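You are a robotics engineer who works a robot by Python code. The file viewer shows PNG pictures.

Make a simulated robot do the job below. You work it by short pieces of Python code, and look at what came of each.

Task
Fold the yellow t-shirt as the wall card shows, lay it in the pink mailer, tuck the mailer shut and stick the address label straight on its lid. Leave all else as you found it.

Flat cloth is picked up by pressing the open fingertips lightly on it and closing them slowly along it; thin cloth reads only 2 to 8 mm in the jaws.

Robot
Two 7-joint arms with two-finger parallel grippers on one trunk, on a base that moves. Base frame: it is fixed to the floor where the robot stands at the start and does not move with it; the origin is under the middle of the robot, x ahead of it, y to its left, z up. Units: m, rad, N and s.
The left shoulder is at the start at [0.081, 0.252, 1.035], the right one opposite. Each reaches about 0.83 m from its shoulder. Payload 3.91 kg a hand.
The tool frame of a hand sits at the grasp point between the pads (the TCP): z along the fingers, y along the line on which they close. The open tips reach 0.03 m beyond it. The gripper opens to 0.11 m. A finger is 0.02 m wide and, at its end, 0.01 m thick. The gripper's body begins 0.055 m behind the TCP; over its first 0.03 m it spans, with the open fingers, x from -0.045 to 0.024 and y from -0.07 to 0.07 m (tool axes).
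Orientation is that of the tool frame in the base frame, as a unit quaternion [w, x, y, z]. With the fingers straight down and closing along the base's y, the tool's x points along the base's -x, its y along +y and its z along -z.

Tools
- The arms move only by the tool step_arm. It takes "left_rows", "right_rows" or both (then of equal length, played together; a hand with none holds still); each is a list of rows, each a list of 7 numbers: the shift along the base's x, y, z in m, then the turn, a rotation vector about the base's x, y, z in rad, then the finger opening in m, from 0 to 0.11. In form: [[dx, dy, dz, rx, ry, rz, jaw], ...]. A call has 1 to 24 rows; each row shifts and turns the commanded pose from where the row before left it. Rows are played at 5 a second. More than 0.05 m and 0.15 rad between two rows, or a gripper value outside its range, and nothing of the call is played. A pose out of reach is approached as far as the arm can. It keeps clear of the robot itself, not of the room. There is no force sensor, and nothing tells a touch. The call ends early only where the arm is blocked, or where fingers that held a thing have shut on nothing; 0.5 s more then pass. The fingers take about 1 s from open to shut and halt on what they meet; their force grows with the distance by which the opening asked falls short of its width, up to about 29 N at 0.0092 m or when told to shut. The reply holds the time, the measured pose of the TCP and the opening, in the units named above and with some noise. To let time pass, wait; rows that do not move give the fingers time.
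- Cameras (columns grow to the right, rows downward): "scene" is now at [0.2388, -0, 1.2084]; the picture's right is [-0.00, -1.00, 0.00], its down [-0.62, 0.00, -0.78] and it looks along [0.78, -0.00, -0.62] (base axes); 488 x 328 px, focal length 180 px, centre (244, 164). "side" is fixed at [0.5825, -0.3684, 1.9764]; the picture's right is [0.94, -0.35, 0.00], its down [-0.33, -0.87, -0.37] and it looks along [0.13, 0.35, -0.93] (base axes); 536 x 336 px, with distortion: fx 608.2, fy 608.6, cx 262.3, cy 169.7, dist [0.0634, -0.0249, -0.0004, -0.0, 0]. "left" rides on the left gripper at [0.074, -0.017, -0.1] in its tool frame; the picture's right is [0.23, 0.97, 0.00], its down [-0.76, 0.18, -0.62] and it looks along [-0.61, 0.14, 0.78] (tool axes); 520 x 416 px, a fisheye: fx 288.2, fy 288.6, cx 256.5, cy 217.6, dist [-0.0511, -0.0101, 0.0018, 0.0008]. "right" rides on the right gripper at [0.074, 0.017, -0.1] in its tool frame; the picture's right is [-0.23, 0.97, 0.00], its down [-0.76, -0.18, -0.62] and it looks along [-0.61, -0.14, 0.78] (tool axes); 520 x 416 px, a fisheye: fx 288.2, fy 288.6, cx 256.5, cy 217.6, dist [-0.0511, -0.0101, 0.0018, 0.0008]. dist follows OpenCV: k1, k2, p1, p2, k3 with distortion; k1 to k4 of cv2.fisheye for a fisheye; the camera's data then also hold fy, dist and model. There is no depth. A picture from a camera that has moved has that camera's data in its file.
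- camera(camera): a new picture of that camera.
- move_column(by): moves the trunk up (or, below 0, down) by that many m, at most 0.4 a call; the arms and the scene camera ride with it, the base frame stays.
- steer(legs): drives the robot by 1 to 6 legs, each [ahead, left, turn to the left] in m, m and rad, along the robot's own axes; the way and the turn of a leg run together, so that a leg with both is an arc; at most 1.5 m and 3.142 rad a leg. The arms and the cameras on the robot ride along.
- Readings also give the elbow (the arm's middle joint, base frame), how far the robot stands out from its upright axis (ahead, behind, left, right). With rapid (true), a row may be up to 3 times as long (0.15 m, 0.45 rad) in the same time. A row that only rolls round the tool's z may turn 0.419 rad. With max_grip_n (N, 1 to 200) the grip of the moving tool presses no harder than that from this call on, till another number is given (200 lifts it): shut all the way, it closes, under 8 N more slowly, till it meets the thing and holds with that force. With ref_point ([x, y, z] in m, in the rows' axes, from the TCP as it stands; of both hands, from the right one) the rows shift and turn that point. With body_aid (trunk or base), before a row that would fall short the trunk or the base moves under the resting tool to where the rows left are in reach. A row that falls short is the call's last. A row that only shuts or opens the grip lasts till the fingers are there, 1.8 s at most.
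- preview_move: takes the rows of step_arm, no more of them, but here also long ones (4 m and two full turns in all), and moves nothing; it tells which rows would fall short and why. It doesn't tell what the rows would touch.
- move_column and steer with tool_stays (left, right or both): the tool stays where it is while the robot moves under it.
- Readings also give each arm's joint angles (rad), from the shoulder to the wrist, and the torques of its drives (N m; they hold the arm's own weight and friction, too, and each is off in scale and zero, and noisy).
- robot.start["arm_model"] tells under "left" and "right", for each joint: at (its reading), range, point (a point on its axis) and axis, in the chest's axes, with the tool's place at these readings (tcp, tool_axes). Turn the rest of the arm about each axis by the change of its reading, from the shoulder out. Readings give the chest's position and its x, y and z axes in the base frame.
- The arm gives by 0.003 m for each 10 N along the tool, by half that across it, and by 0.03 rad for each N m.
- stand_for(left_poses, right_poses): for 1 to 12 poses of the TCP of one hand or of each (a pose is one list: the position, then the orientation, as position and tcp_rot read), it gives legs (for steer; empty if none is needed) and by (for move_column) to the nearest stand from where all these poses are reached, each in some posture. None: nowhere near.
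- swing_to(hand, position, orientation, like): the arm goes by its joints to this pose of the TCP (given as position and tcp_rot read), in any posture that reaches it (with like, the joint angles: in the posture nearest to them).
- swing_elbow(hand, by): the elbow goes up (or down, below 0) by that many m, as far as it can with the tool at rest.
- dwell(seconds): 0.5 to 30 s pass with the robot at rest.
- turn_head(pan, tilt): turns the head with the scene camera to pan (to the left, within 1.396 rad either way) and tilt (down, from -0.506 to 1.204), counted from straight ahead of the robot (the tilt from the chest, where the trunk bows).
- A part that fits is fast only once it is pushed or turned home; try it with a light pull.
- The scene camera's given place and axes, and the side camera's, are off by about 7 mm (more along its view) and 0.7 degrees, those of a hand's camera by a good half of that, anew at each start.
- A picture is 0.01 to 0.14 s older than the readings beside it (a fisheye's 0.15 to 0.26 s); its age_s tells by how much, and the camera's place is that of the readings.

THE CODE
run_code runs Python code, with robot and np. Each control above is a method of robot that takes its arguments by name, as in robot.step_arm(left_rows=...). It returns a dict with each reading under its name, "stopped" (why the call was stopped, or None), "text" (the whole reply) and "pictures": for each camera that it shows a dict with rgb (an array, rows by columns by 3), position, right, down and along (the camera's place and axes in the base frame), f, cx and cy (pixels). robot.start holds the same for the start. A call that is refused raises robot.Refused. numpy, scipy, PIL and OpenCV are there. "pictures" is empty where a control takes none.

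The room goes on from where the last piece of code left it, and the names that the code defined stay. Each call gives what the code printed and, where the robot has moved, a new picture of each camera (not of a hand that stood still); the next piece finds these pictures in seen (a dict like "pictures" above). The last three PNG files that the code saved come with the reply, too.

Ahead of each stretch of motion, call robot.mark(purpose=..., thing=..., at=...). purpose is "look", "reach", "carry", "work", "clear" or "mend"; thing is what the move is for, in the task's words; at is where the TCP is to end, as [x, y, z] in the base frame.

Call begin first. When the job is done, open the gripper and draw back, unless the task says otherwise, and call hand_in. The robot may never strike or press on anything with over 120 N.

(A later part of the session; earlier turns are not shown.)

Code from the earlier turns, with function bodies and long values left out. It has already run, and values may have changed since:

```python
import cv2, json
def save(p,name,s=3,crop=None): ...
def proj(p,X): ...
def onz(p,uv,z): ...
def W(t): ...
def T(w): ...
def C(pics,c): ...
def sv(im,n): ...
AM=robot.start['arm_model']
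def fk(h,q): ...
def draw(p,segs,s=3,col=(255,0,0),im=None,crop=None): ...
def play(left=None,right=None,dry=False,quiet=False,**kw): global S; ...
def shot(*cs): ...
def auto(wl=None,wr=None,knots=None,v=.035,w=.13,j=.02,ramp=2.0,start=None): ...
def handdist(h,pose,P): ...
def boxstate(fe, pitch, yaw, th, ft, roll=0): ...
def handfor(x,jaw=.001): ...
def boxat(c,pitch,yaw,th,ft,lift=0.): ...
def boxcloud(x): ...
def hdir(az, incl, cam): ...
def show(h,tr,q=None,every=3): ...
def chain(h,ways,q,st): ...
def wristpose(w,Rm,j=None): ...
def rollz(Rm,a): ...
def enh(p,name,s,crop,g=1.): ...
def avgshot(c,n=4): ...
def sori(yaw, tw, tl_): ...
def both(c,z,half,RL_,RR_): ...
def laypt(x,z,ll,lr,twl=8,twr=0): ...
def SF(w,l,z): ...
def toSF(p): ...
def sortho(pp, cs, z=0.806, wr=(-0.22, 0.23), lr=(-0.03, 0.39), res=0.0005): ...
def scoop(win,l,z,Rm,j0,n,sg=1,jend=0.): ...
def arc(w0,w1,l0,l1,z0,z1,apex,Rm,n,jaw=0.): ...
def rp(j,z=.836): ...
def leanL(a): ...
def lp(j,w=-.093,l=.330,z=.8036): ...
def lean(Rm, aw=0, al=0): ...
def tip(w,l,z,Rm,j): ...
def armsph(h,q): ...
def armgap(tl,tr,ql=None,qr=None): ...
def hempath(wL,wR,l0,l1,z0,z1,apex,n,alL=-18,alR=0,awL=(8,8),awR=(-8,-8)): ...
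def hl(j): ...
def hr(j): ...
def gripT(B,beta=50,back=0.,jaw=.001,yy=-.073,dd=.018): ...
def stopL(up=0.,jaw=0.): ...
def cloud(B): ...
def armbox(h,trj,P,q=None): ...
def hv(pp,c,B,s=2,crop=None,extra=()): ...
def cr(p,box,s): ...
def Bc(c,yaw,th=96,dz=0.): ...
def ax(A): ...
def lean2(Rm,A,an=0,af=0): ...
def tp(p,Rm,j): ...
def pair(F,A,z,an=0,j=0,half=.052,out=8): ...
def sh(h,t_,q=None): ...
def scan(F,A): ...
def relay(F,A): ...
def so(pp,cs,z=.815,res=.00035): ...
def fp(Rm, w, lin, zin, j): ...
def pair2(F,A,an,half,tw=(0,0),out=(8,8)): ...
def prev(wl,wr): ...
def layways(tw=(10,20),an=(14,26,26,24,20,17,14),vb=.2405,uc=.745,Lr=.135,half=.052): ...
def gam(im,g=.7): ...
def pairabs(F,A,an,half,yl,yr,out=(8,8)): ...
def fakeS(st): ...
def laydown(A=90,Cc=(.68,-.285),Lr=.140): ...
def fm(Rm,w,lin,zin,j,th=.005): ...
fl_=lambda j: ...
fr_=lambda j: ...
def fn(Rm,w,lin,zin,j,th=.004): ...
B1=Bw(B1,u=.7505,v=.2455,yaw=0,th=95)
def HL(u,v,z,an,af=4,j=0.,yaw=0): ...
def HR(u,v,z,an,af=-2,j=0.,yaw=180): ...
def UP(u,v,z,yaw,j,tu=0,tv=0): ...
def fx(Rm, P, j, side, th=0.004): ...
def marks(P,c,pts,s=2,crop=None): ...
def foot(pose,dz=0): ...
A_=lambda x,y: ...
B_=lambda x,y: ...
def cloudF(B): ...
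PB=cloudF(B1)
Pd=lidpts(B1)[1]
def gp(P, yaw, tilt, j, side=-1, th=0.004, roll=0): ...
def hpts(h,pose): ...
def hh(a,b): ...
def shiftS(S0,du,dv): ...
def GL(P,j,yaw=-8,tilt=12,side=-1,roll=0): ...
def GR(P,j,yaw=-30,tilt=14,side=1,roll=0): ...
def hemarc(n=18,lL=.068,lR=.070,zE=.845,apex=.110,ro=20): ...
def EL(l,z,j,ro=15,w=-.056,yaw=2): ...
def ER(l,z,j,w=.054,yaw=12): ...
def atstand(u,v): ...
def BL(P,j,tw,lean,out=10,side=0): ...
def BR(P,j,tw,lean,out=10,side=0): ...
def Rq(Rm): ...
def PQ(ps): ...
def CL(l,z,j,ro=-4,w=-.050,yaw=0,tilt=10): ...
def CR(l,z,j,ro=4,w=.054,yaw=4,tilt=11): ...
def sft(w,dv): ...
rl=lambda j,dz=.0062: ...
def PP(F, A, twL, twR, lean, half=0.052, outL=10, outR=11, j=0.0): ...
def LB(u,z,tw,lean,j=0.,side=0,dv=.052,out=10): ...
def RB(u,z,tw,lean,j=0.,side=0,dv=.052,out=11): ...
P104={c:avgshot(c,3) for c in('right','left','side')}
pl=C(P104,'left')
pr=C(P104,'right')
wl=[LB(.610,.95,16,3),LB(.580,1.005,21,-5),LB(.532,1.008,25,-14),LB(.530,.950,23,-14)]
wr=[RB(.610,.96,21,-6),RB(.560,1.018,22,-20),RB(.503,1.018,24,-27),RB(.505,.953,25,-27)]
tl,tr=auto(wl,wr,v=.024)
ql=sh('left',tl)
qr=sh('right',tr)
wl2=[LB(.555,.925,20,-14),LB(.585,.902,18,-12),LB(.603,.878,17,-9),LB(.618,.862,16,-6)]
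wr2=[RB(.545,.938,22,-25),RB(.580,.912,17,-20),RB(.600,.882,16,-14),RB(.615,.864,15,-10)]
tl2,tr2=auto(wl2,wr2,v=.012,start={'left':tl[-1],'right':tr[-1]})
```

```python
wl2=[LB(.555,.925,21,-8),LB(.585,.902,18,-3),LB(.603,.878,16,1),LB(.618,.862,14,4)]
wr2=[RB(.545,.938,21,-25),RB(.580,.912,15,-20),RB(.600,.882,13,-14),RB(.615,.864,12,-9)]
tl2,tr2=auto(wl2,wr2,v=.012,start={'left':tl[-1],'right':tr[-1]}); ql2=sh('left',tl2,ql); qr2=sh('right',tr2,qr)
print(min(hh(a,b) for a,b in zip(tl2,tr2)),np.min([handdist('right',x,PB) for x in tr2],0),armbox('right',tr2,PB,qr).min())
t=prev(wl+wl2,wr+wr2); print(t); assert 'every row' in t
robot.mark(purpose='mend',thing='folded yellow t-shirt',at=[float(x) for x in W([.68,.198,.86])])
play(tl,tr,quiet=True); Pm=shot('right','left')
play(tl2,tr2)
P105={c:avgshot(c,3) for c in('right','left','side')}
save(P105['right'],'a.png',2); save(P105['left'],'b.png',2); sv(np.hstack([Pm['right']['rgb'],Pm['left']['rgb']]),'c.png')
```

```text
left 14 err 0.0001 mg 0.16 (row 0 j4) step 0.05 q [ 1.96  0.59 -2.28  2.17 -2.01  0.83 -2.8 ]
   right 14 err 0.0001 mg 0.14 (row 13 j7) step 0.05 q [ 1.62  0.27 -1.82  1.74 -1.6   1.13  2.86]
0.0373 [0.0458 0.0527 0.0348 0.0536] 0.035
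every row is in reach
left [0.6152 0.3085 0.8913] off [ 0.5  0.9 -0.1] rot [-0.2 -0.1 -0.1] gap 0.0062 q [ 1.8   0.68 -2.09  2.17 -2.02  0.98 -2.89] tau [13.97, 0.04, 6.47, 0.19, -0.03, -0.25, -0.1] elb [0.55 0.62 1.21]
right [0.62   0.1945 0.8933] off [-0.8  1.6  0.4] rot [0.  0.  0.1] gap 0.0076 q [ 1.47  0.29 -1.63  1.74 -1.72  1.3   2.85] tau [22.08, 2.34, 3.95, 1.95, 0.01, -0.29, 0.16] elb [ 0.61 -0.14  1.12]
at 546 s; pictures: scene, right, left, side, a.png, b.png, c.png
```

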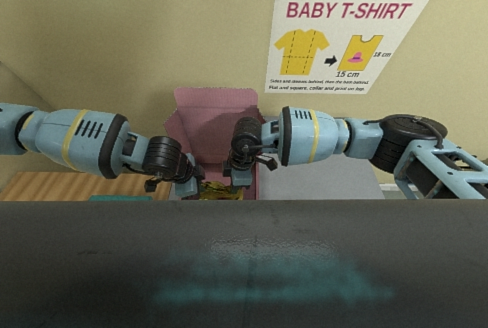

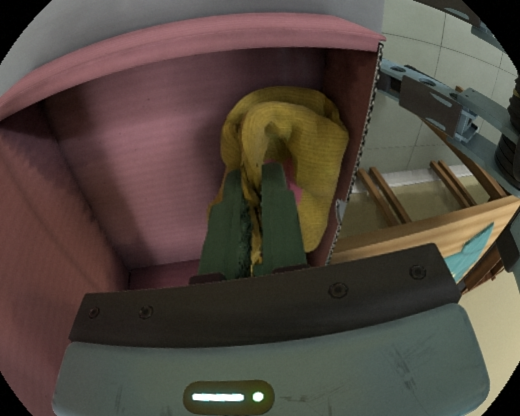

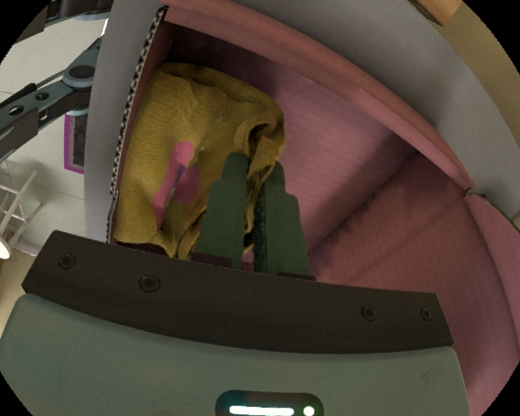

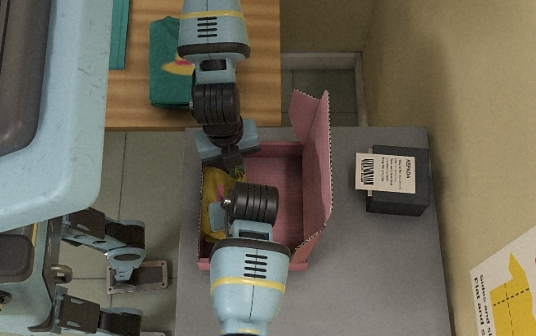

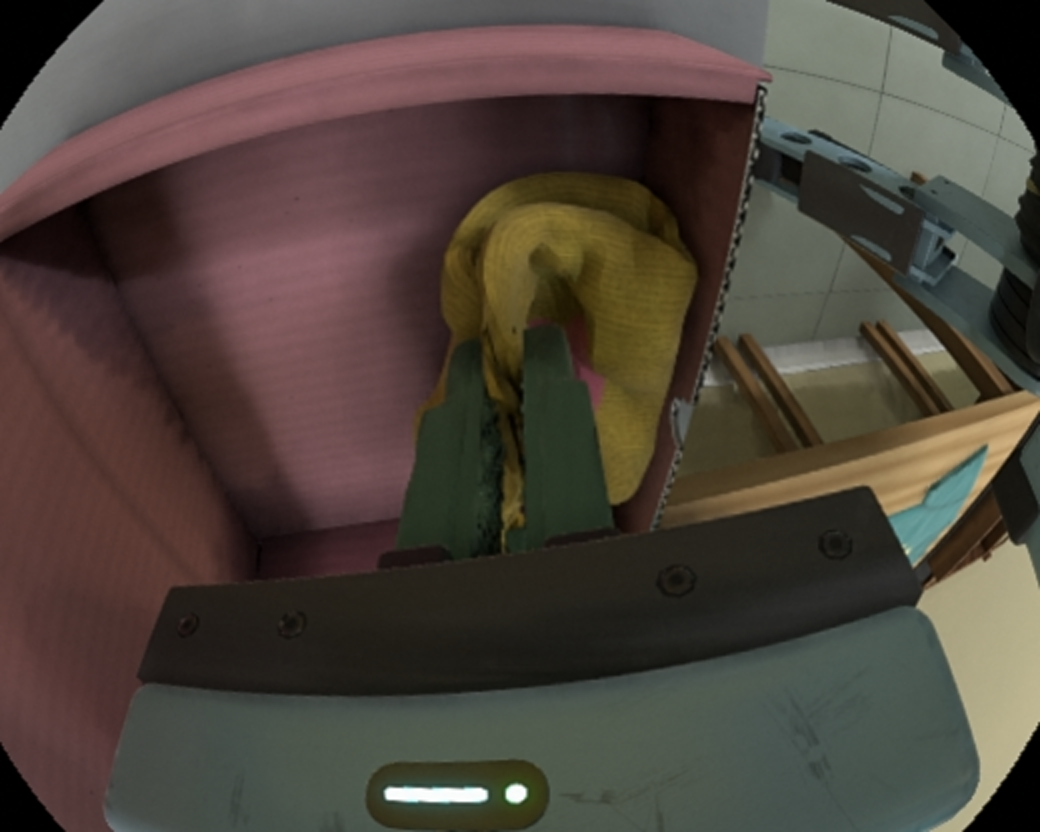

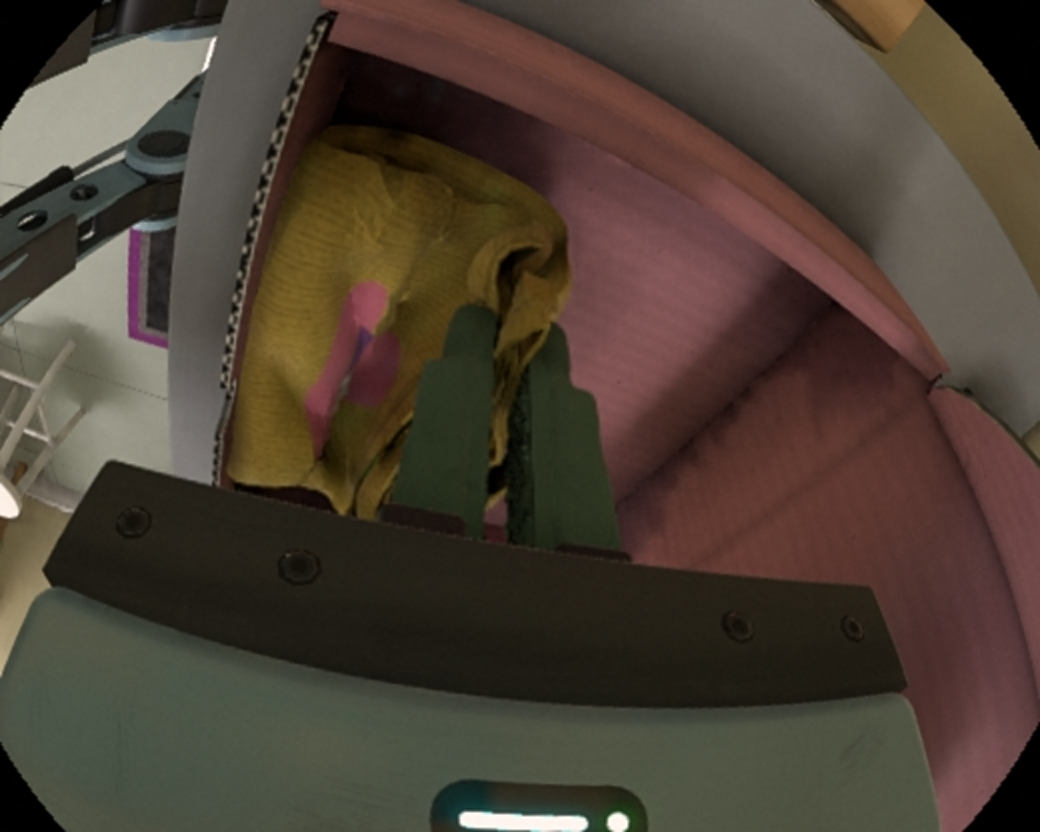

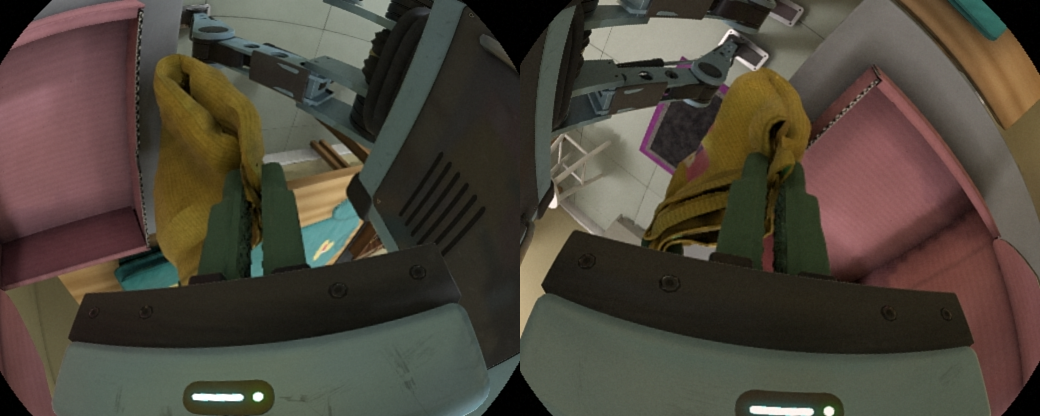

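```python
pl=C(P105,'left'); pr=C(P105,'right')
print('left end',T(onz(pl,(166,63),.815)).round(3),'right end',T(onz(pr,(322,94),.815)).round(3))
VC=B1['v']+.008
wl=[LB(.645,.855,11,8),LB(.668,.842,8,12)]; wr=[RB(.645,.857,13,0),RB(.676,.842,13,12)]
tl,tr=auto(wl,wr,v=.011); ql=sh('left',tl); qr=sh('right',tr)
print(min(hh(a,b) for a,b in zip(tl,tr)),np.min([handdist('left',x,PB) for x in tl],0),np.min([handdist('right',x,PB) for x in tr],0),armbox('right',tr,PB).min())
t=prev(wl,wr); print(t); assert 'every row' in t
robot.mark(purpose='carry',thing='folded yellow t-shirt',at=[float(x) for x in W(wr[-1][0])])
play(tl,tr)
P106={c:avgshot(c,3) for c in('right','left','side','scene')}
save(P106['right'],'a.png',2); save(P106['left'],'b.png',2)
def bo(pp,cs,z=.82,res=.0004,ur=(.53,.78),vr=(.11,.38)):
    # picture: up = +u (hinge), right = -v
    us=np.arange(ur[1],ur[0],-res); vs=np.arange(vr[1],vr[0],-res); VV,UU=np.meshgrid(vs,us); X=W(np.c_[UU.ravel(),VV.ravel(),np.full(UU.size,z)]); out=[]
    for c in cs:
        p=C(pp,c); uv=proj(p,X).astype(np.float32).reshape(len(us),len(vs),2); im=cv2.remap(p['rgb'],uv[...,0],uv[...,1],cv2.INTER_CUBIC); im=(255*(im/255.)**.75).astype(np.uint8); ov=im.copy()
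        for u in np.arange(np.ceil(ur[0]/.025)*.025,ur[1],.025):
            y=int(round((ur[1]-u)/res)); cv2.line(ov,(0,y),(im.shape[1],y),(0,0,255),1); cv2.putText(ov,'%.3f'%u,(2,y-2),0,.45,(255,255,255),2)
        for v in np.arange(np.ceil(vr[0]/.025)*.025,vr[1],.025):
            x=int(round((vr[1]-v)/res)); cv2.line(ov,(x,0),(x,im.shape[0]),(0,0,255),1); cv2.putText(ov,'%.3f'%v,(x+2,12),0,.45,(255,255,255),2)
        out.append(cv2.addWeighted(im,.7,ov,.3,0))
    return np.hstack(out)
sv(bo(P106,['left','right']),'c.png')
```

```text
left end [0.555 0.322 0.815] right end [0.56  0.174 0.815]
   left 7 err 0.0001 mg 0.12 (row 0 j7) step 0.05 q [ 1.95  0.53 -2.34  2.05 -2.15  0.74 -2.84]
   right 7 err 0.0001 mg 0.14 (row 5 j7) step 0.10 q [ 1.33  0.29 -1.55  1.76 -2.21  1.34  2.85]
0.0406 [0.038  0.0398 0.0208 0.0713] [0.0508 0.0555 0.0219 0.0327] 0.032
every row is in reach
left [0.6613 0.3111 0.8708] off [0.2 0.5 0.1] rot [-0.1  0.1 -0.1] gap 0.0062 q [ 1.77  0.65 -2.11  2.05 -2.15  0.91 -3.01] tau [14.73, 0.16, 6.4, -0.4, -0.05, -0.41, -0.19] elb [0.56 0.61 1.2 ]
right [0.6703 0.1975 0.8709] off [-0.9  1.5 -0.2] rot [0.2 0.1 0.2] gap 0.0076 q [ 1.48  0.28 -1.73  1.76 -2.11  1.21  2.94] tau [21.59, 1.78, 4.28, 1.97, -0.28, -0.13, 0.09] elb [ 0.61 -0.14  1.12]
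at 549 s; pictures: scene, right, left, side, a.png, b.png, c.png
```

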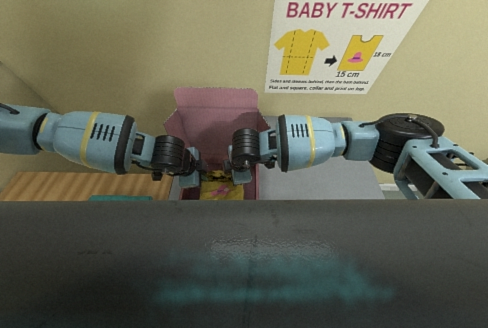

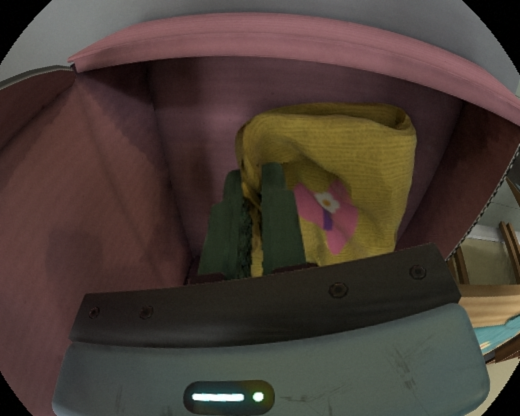

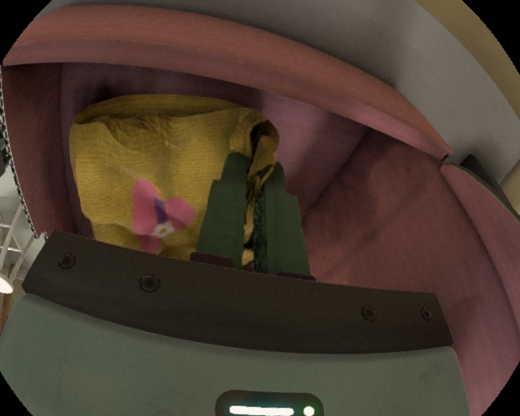

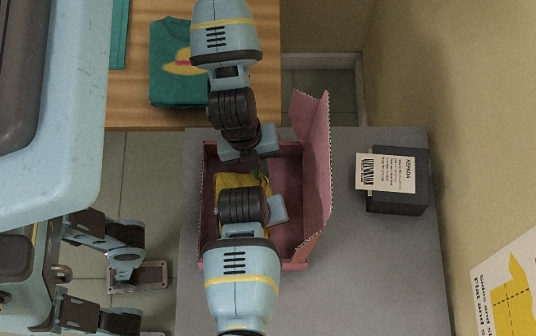

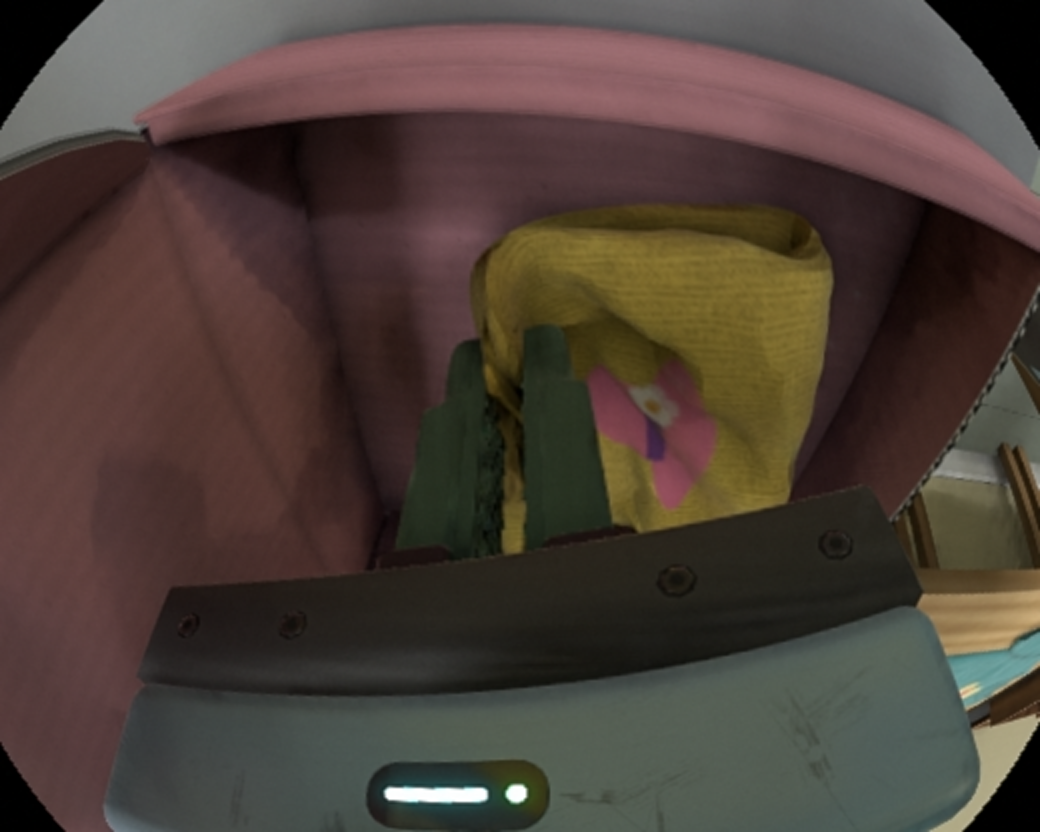

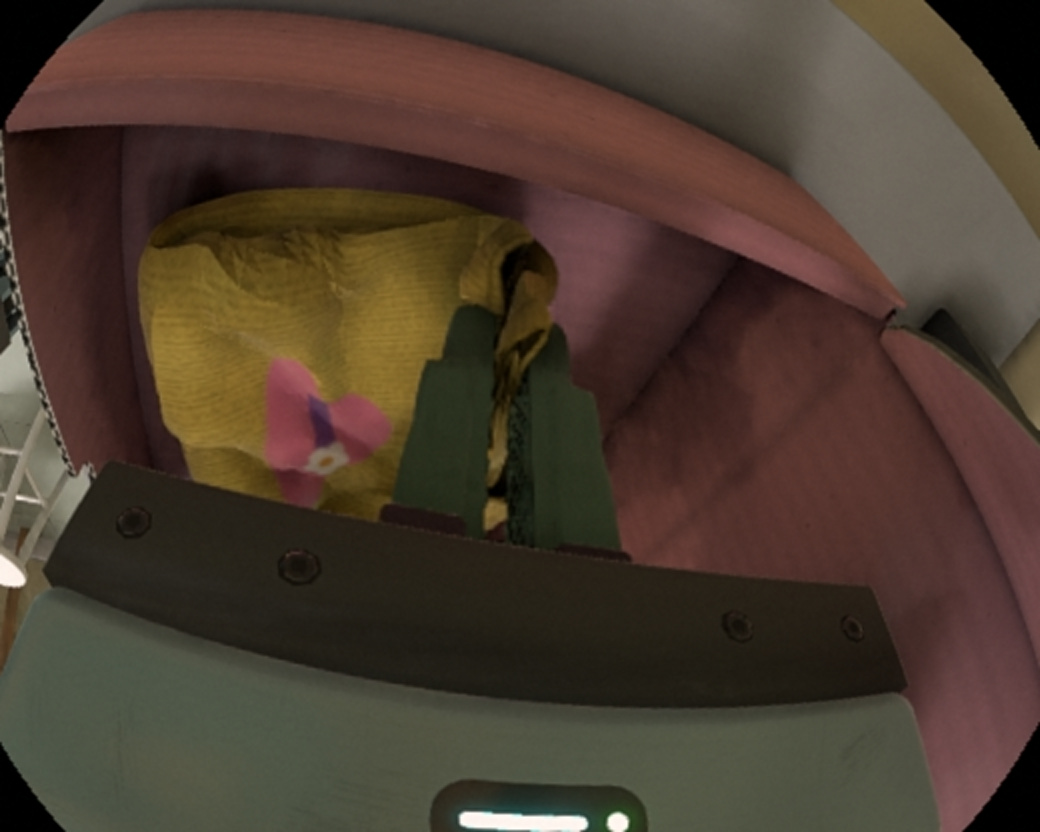

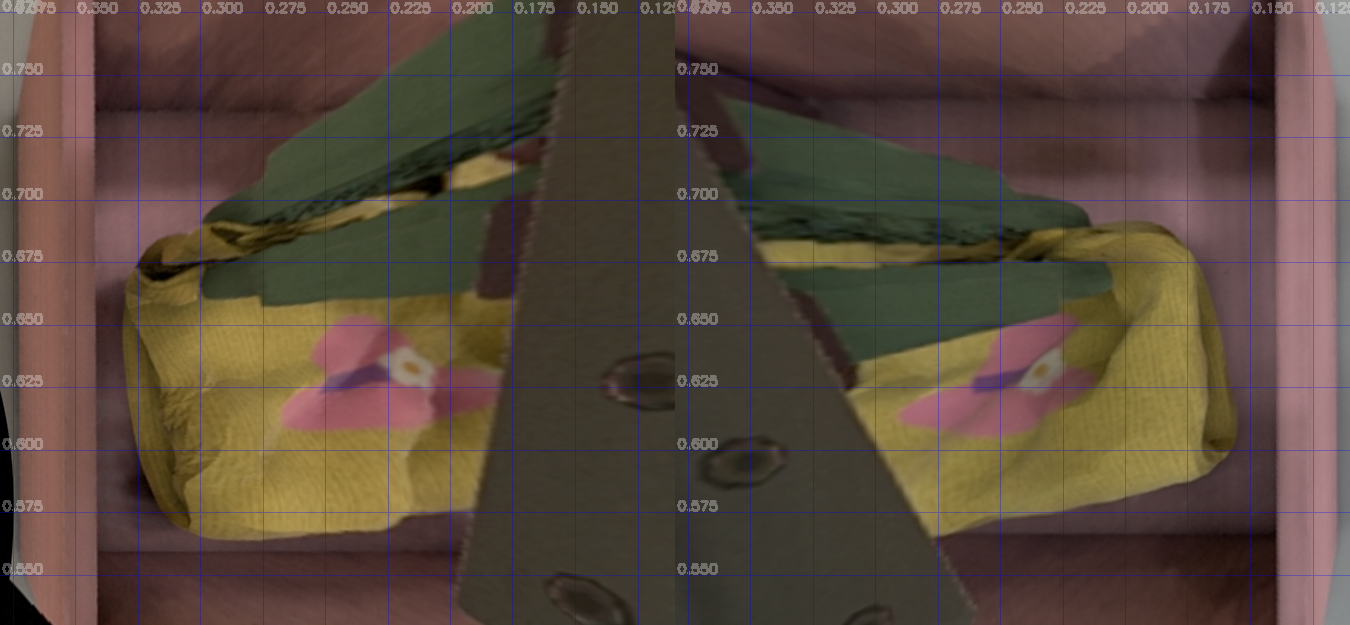

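```python
VC=B1['v']+.003
wl=[LB(.668,.832,11,12),LB(.664,.827,12,12)]; wr=[RB(.672,.832,15,9),RB(.655,.827,15,6)]
tl,tr=auto(wl,wr,v=.006); ql=sh('left',tl); qr=sh('right',tr)
print(min(hh(a,b) for a,b in zip(tl,tr)),np.min([handdist('left',x,PB) for x in tl],0),np.min([handdist('right',x,PB) for x in tr],0),armbox('right',tr,PB).min())
t=prev(wl,wr); print(t); assert 'every row' in t
play(tl,tr)
P107={c:avgshot(c,3) for c in('right','left','side','scene')}
save(P107['right'],'a.png',2); save(P107['left'],'b.png',2); sv(bo(P107,['left','right']),'c.png')
```

```text
left 7 err 0.0000 mg 0.06 (row 0 j7) step 0.06 q [ 1.87  0.54 -2.3   2.04 -2.23  0.78 -2.75]
   right 7 err 0.0000 mg 0.09 (row 0 j7) step 0.05 q [ 1.28  0.3  -1.52  1.74 -2.13  1.36  2.77]
0.0409 [0.0387 0.0406 0.0215 0.0534] [0.0431 0.0479 0.0189 0.0267] 0.03
every row is in reach
left [0.6569 0.3066 0.8564] off [0.1 1.  0.7] rot [-0.2  0.1 -0.5] gap 0.0062 q [ 1.71  0.64 -2.1   2.04 -2.22  0.92 -2.9 ] tau [14.19, -0.39, 6.29, -0.07, 0.04, -0.22, -0.13] elb [0.56 0.6  1.19]
right [0.6537 0.1918 0.8566] off [0.3 0.9 0.2] rot [ 0.   0.  -0.1] gap 0.0076 q [ 1.46  0.28 -1.74  1.74 -2.01  1.19  2.87] tau [19.68, 2.22, 3.47, 2.03, 0.19, 0.02, 0.11] elb [ 0.61 -0.14  1.11]
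at 553 s; pictures: scene, right, left, side, a.png, b.png, c.png
```

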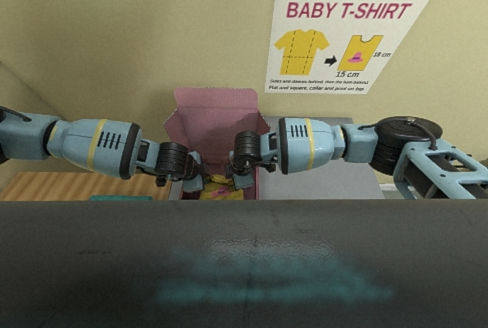

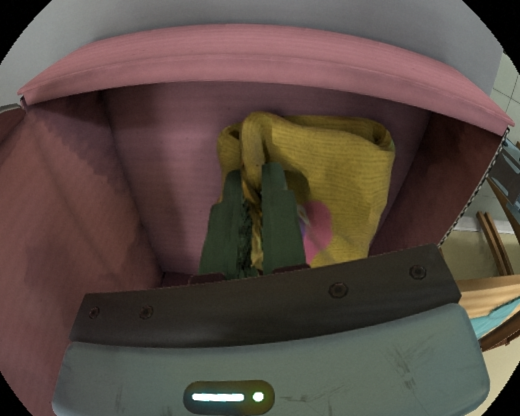

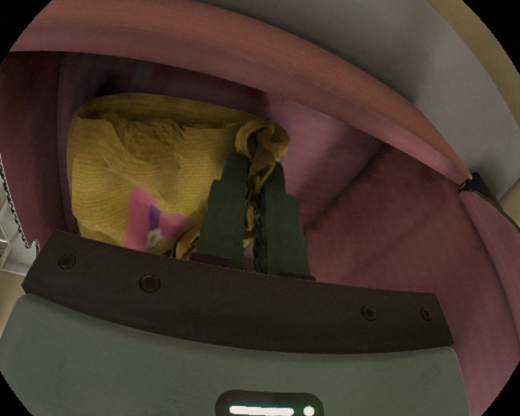

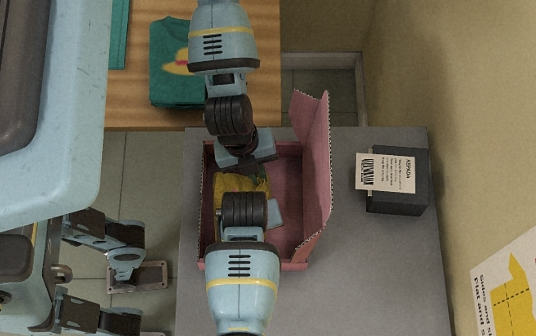

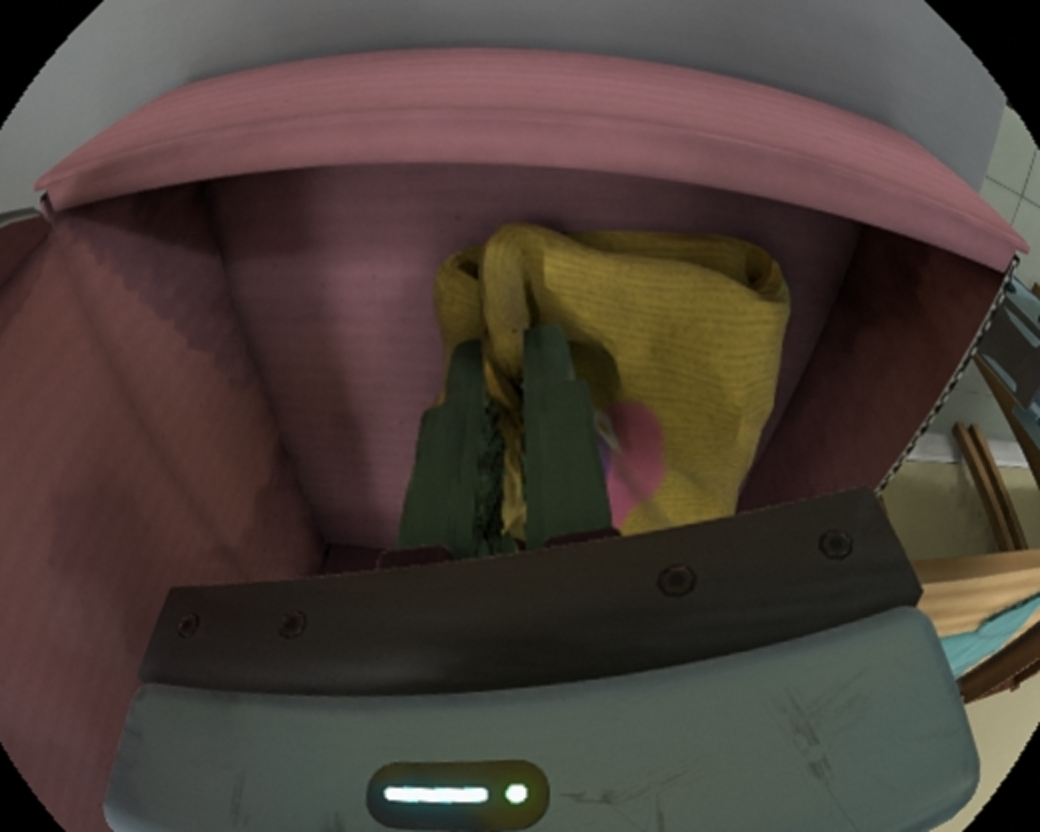

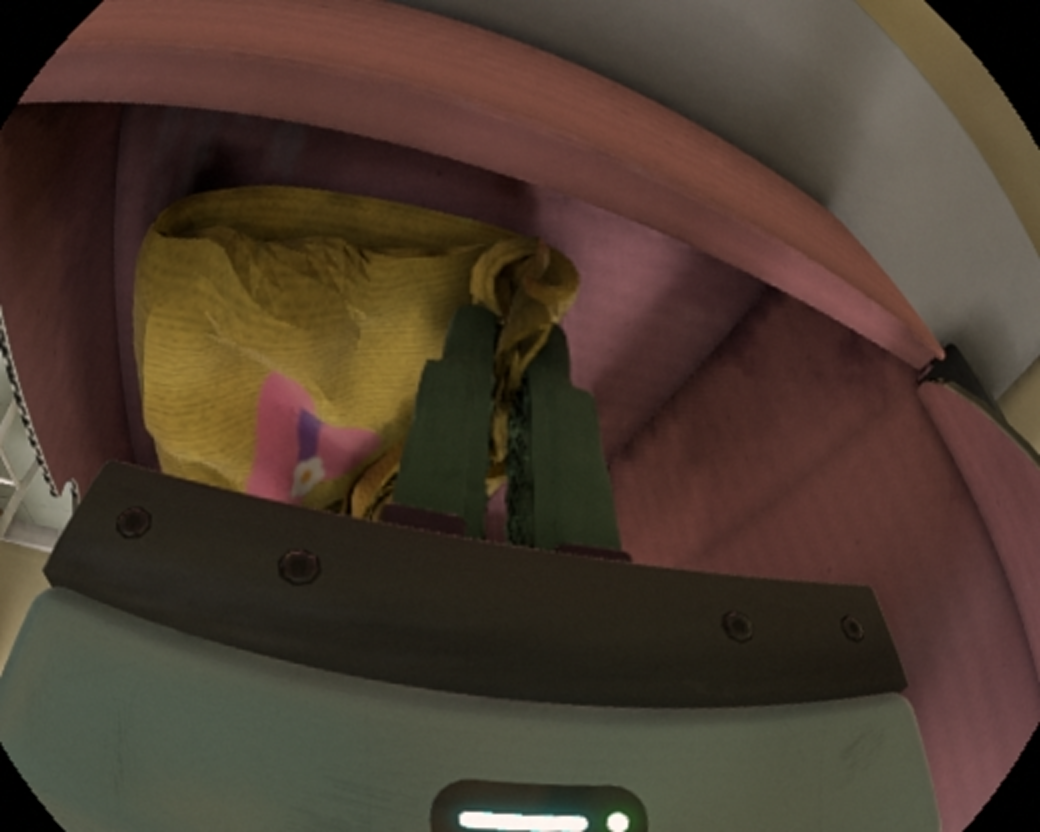

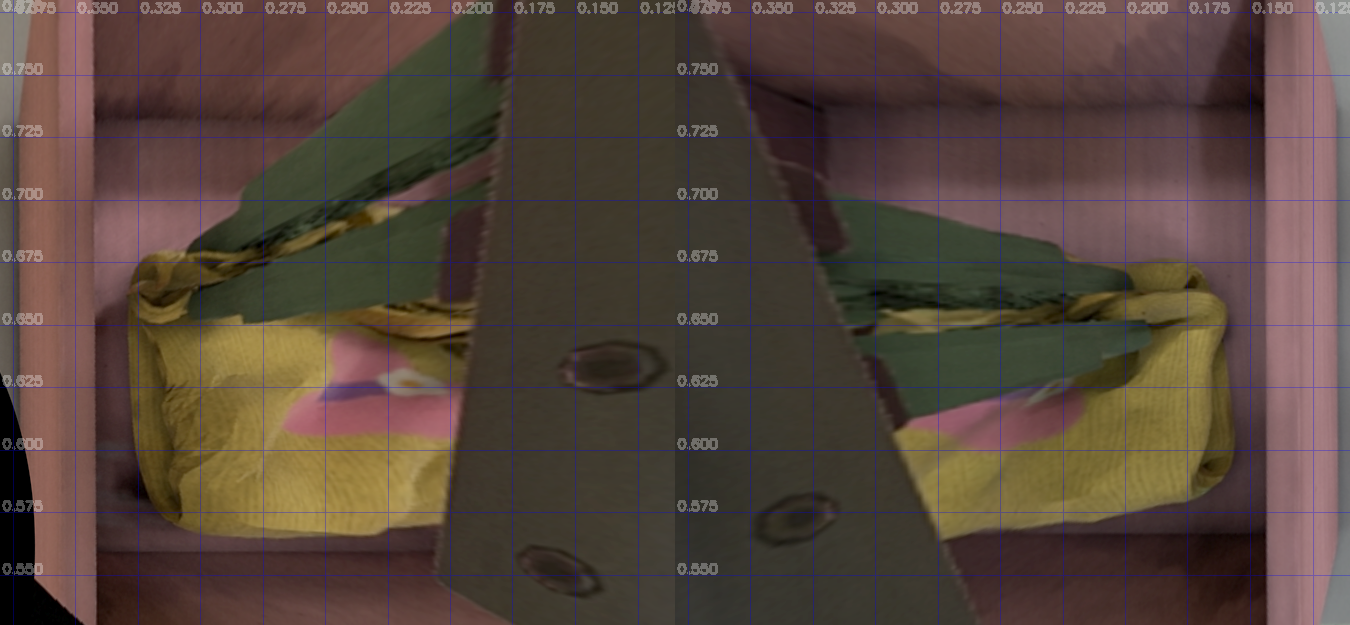

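```python
wl=[LB(.673,.831,12,15,0,+1),LB(.674,.832,11,19,.022,+1),LB(.690,.834,10,26,.022,+1),LB(.704,.835,9,31,.020,+1),LB(.700,.875,10,30,.02,+1),LB(.665,.93,13,22,.04,+1,dv=.075)]
wr=[RB(.670,.831,16,13,0,+1),RB(.672,.832,16,19,.022,+1),RB(.689,.834,16,26,.022,+1),RB(.704,.835,16,32,.020,+1),RB(.700,.875,17,31,.02,+1),RB(.665,.93,19,22,.04,+1,dv=.075)]
tl,tr=auto(wl,wr,v=.011,j=.008); ql=sh('left',tl); qr=sh('right',tr)
print(min(hh(a,b) for a,b in zip(tl,tr)),np.min([handdist('left',x,PB) for x in tl],0),np.min([handdist('right',x,PB) for x in tr],0),armbox('right',tr,PB).min(),armgap(tl,tr)[0].min())
print(prev(wl,wr)); print(AM['left']['range'])
```

```text
left 22 err 0.0001 mg 0.15 (row 0 j7) step 0.11 q [ 2.12  0.71 -2.27  2.26 -2.23  0.89 -2.74]
   right 22 err 0.0001 mg 0.14 (row 0 j7) step 0.12 q [ 1.22  0.31 -1.23  2.   -2.37  1.69  2.68]
0.0352 [0.0216 0.0424 0.0181 0.045 ] [0.0421 0.0202 0.018  0.0304] 0.034 0.045
every row is in reach
[[-1.15192, 2.96706], [-0.40143, 2.56563], [-2.56563, 2.56563], [0.03491, 2.51327], [-2.86234, 2.86234], [-2.00713, 2.00713], [-3.00197, 3.00197]]
at 553 s; pictures: scene, side
```

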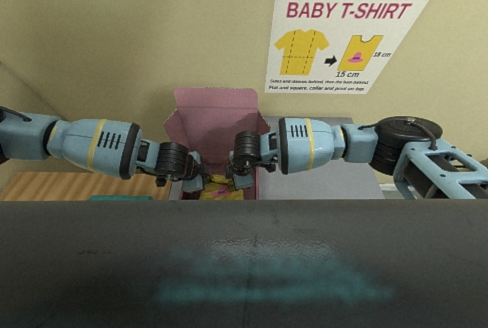

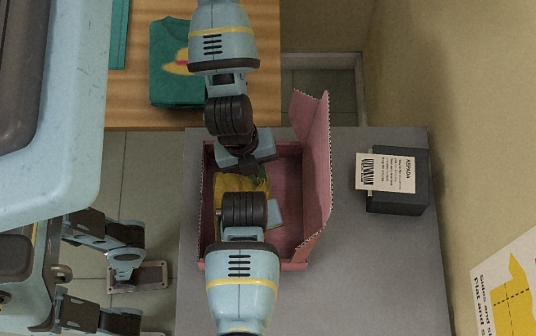

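```python
tl,tr=auto(wl[:4],wr[:4],v=.009,j=.007)
robot.mark(purpose='clear',thing='folded yellow t-shirt',at=[float(x) for x in W(wr[-1][0])])
play(tl,tr)
P108={c:avgshot(c,3) for c in('right','left','side','scene')}
save(P108['right'],'a.png',2); save(P108['left'],'b.png',2); sv(np.hstack([cr(P108['side'],(190,130,320,280),5),cr(P108['scene'],(175,130,265,205),10)]),'c.png')
```

```text
left [0.6969 0.3083 0.8651] off [0.3 1.1 0.1] rot [-0.1  0.2  0.3] gap 0.0196 q [ 1.65  0.66 -2.08  2.06 -2.68  0.99 -2.76] tau [14.6, -0.21, 6.99, 0.62, -0.3, -0.26, -0.13] elb [0.55 0.61 1.17]
right [0.6975 0.195  0.8663] off [-0.4  1.3  0.4] rot [-0.1  0.  -0. ] gap 0.0108 q [ 1.31  0.29 -1.65  1.82 -2.62  1.33  2.93] tau [20.41, 1.34, 3.87, 2.64, -0.58, -0.22, 0.03] elb [ 0.59 -0.15  1.07]
at 557 s; pictures: scene, right, left, side, a.png, b.png, c.png
```

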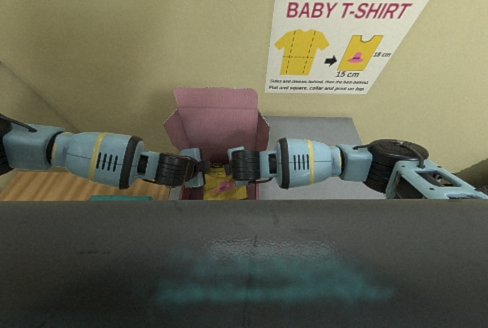

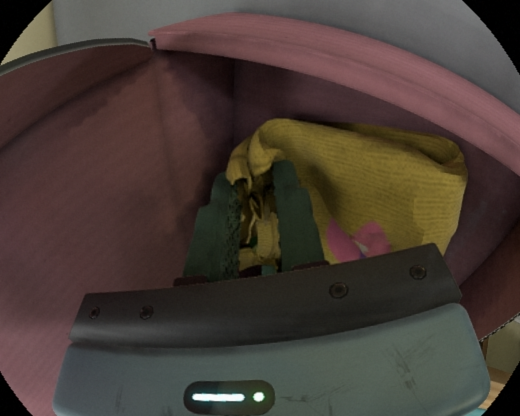

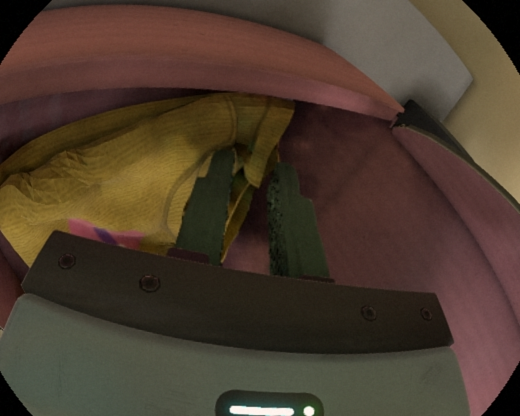

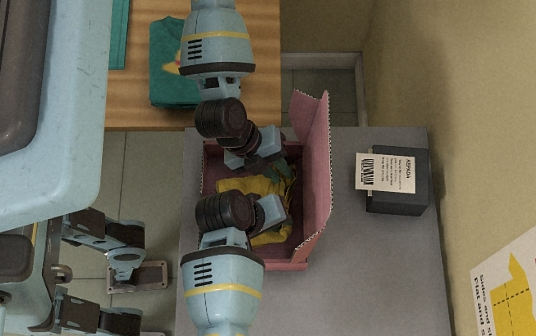

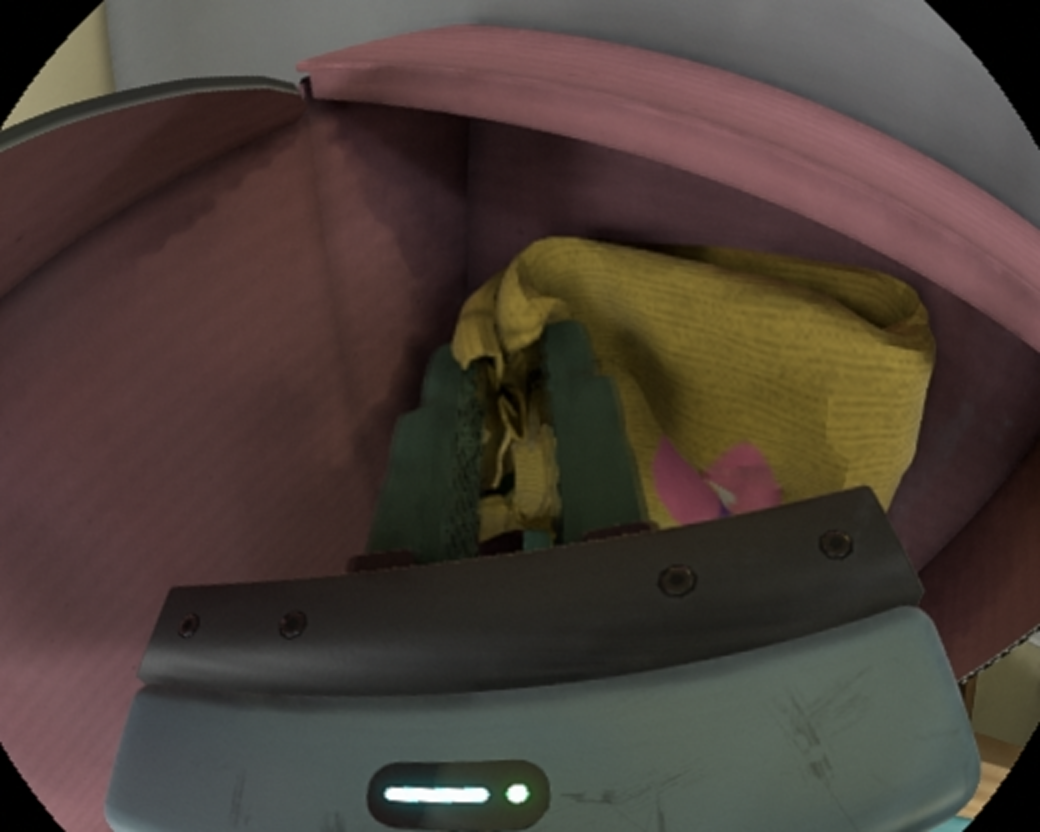

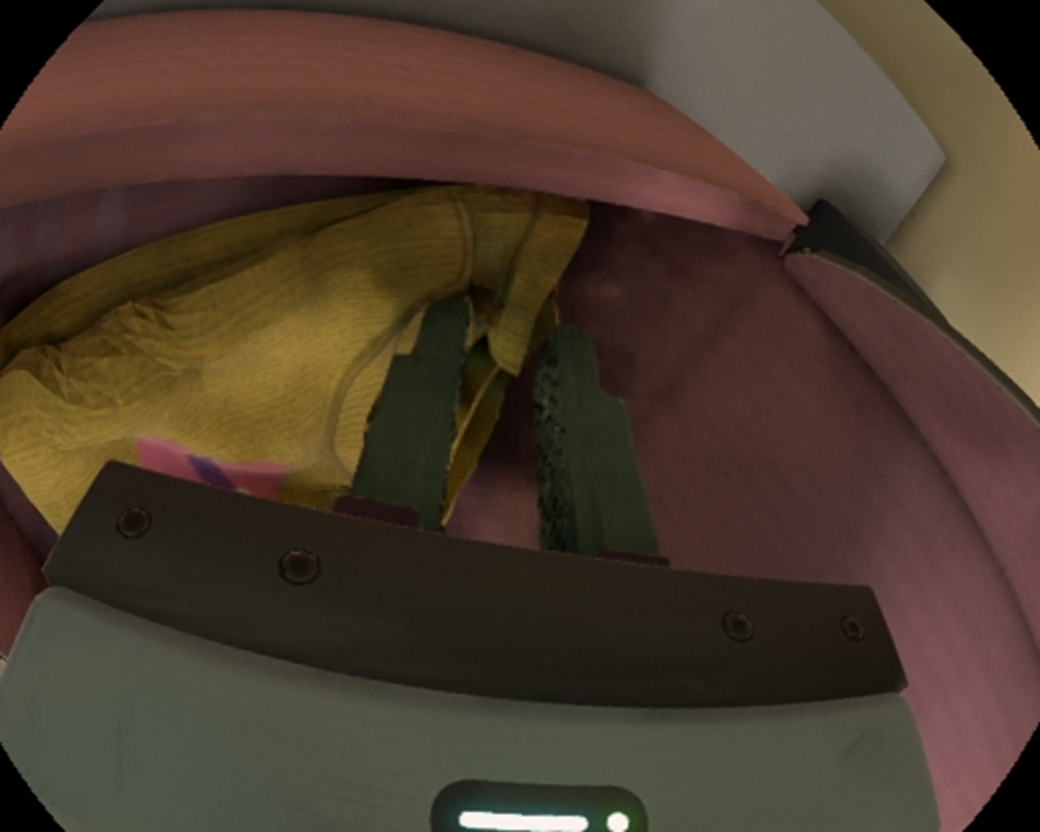

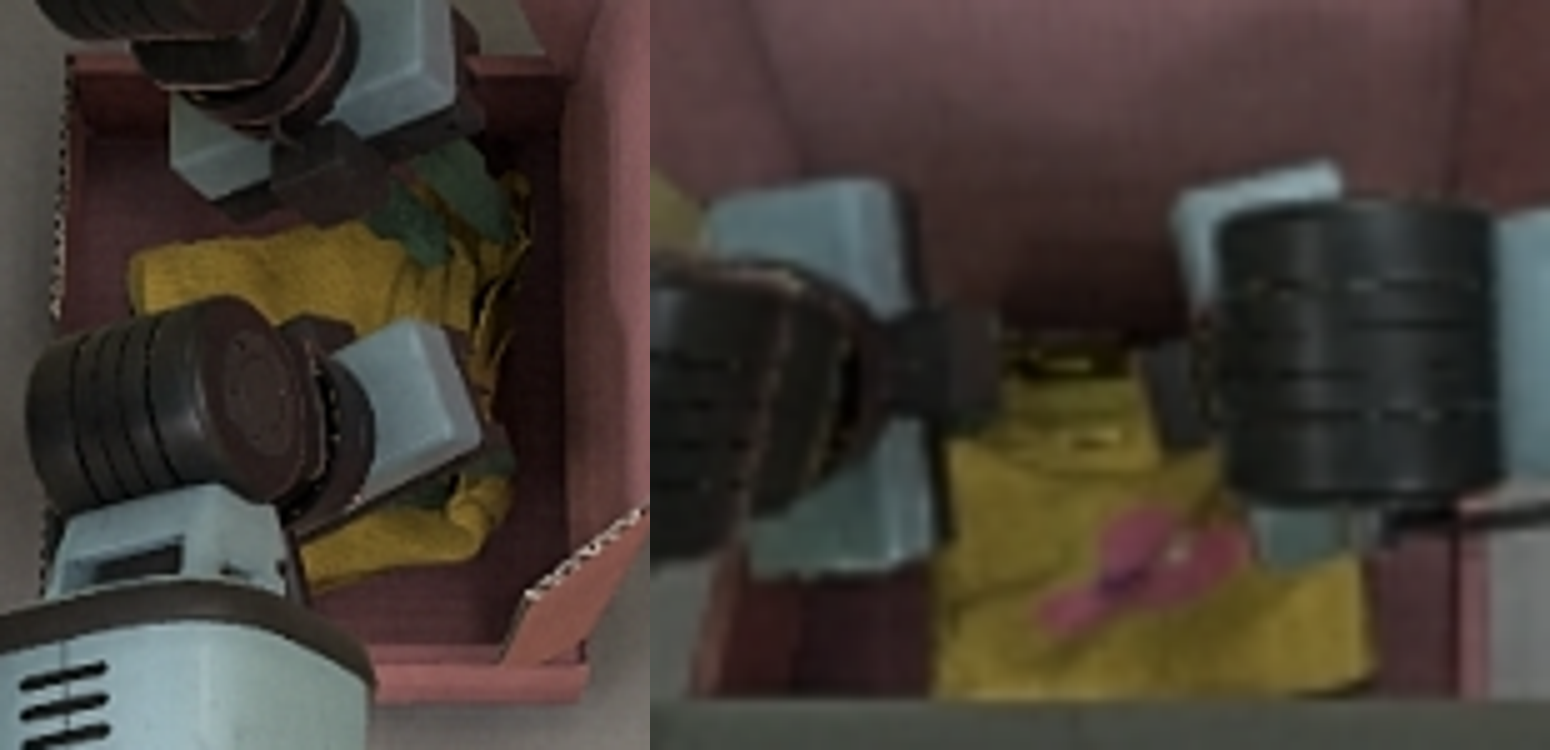

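```python
wl=[LB(.704,.850,10,31,.026,+1),LB(.700,.885,11,31,.03,+1),LB(.655,.945,15,22,.04,+1,dv=.085)]
wr=[RB(.704,.842,18,32,.030,+1),RB(.700,.885,19,33,.032,+1),RB(.655,.945,22,22,.04,+1,dv=.085)]
tl,tr=auto(wl,wr,v=.014,j=.007); ql=sh('left',tl); qr=sh('right',tr)
print(min(hh(a,b) for a,b in zip(tl,tr)),np.min([handdist('left',x,PB) for x in tl],0),np.min([handdist('right',x,PB) for x in tr],0),armbox('right',tr,PB).min())
t=prev(wl,wr); print(t); assert 'every row' in t
play(tl,tr)
P109={c:avgshot(c,3) for c in('right','left','side','scene')}
save(P109['right'],'a.png',2); save(P109['left'],'b.png',2); sv(bo(P109,['left','right','scene'],res=.0005),'c.png')
```

```text
left 13 err 0.0001 mg 0.18 (row 0 j5) step 0.07 q [ 2.15  0.77 -2.26  2.32 -2.22  0.92 -2.74]
   right 13 err 0.0001 mg 0.14 (row 0 j7) step 0.05 q [ 1.28  0.35 -1.26  2.06 -2.3   1.7   2.68]
0.0321 [0.0163 0.043  0.0193 0.0476] [0.0425 0.0115 0.0179 0.0251] 0.059
every row is in reach
left [0.6607 0.3446 0.9799] off [0.1 0.9 0.8] rot [ 0.   0.1 -0.1] gap 0.0396 q [ 1.95  0.87 -2.02  2.32 -2.2   1.06 -2.88] tau [12.77, -1.74, 6.95, -1.07, -0.2, -0.29, -0.12] elb [0.51 0.66 1.25]
right [0.6629 0.1663 0.9799] off [-0.2  0.6 -0.2] rot [ 0.1 -0.1 -0. ] gap 0.0409 q [ 1.49  0.39 -1.47  2.06 -2.18  1.54  2.82] tau [20.37, 1.68, 4.02, 1.34, -0.42, -0.21, 0.06] elb [ 0.61 -0.17  1.13]
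at 560 s; pictures: scene, right, left, side, a.png, b.png, c.png
```

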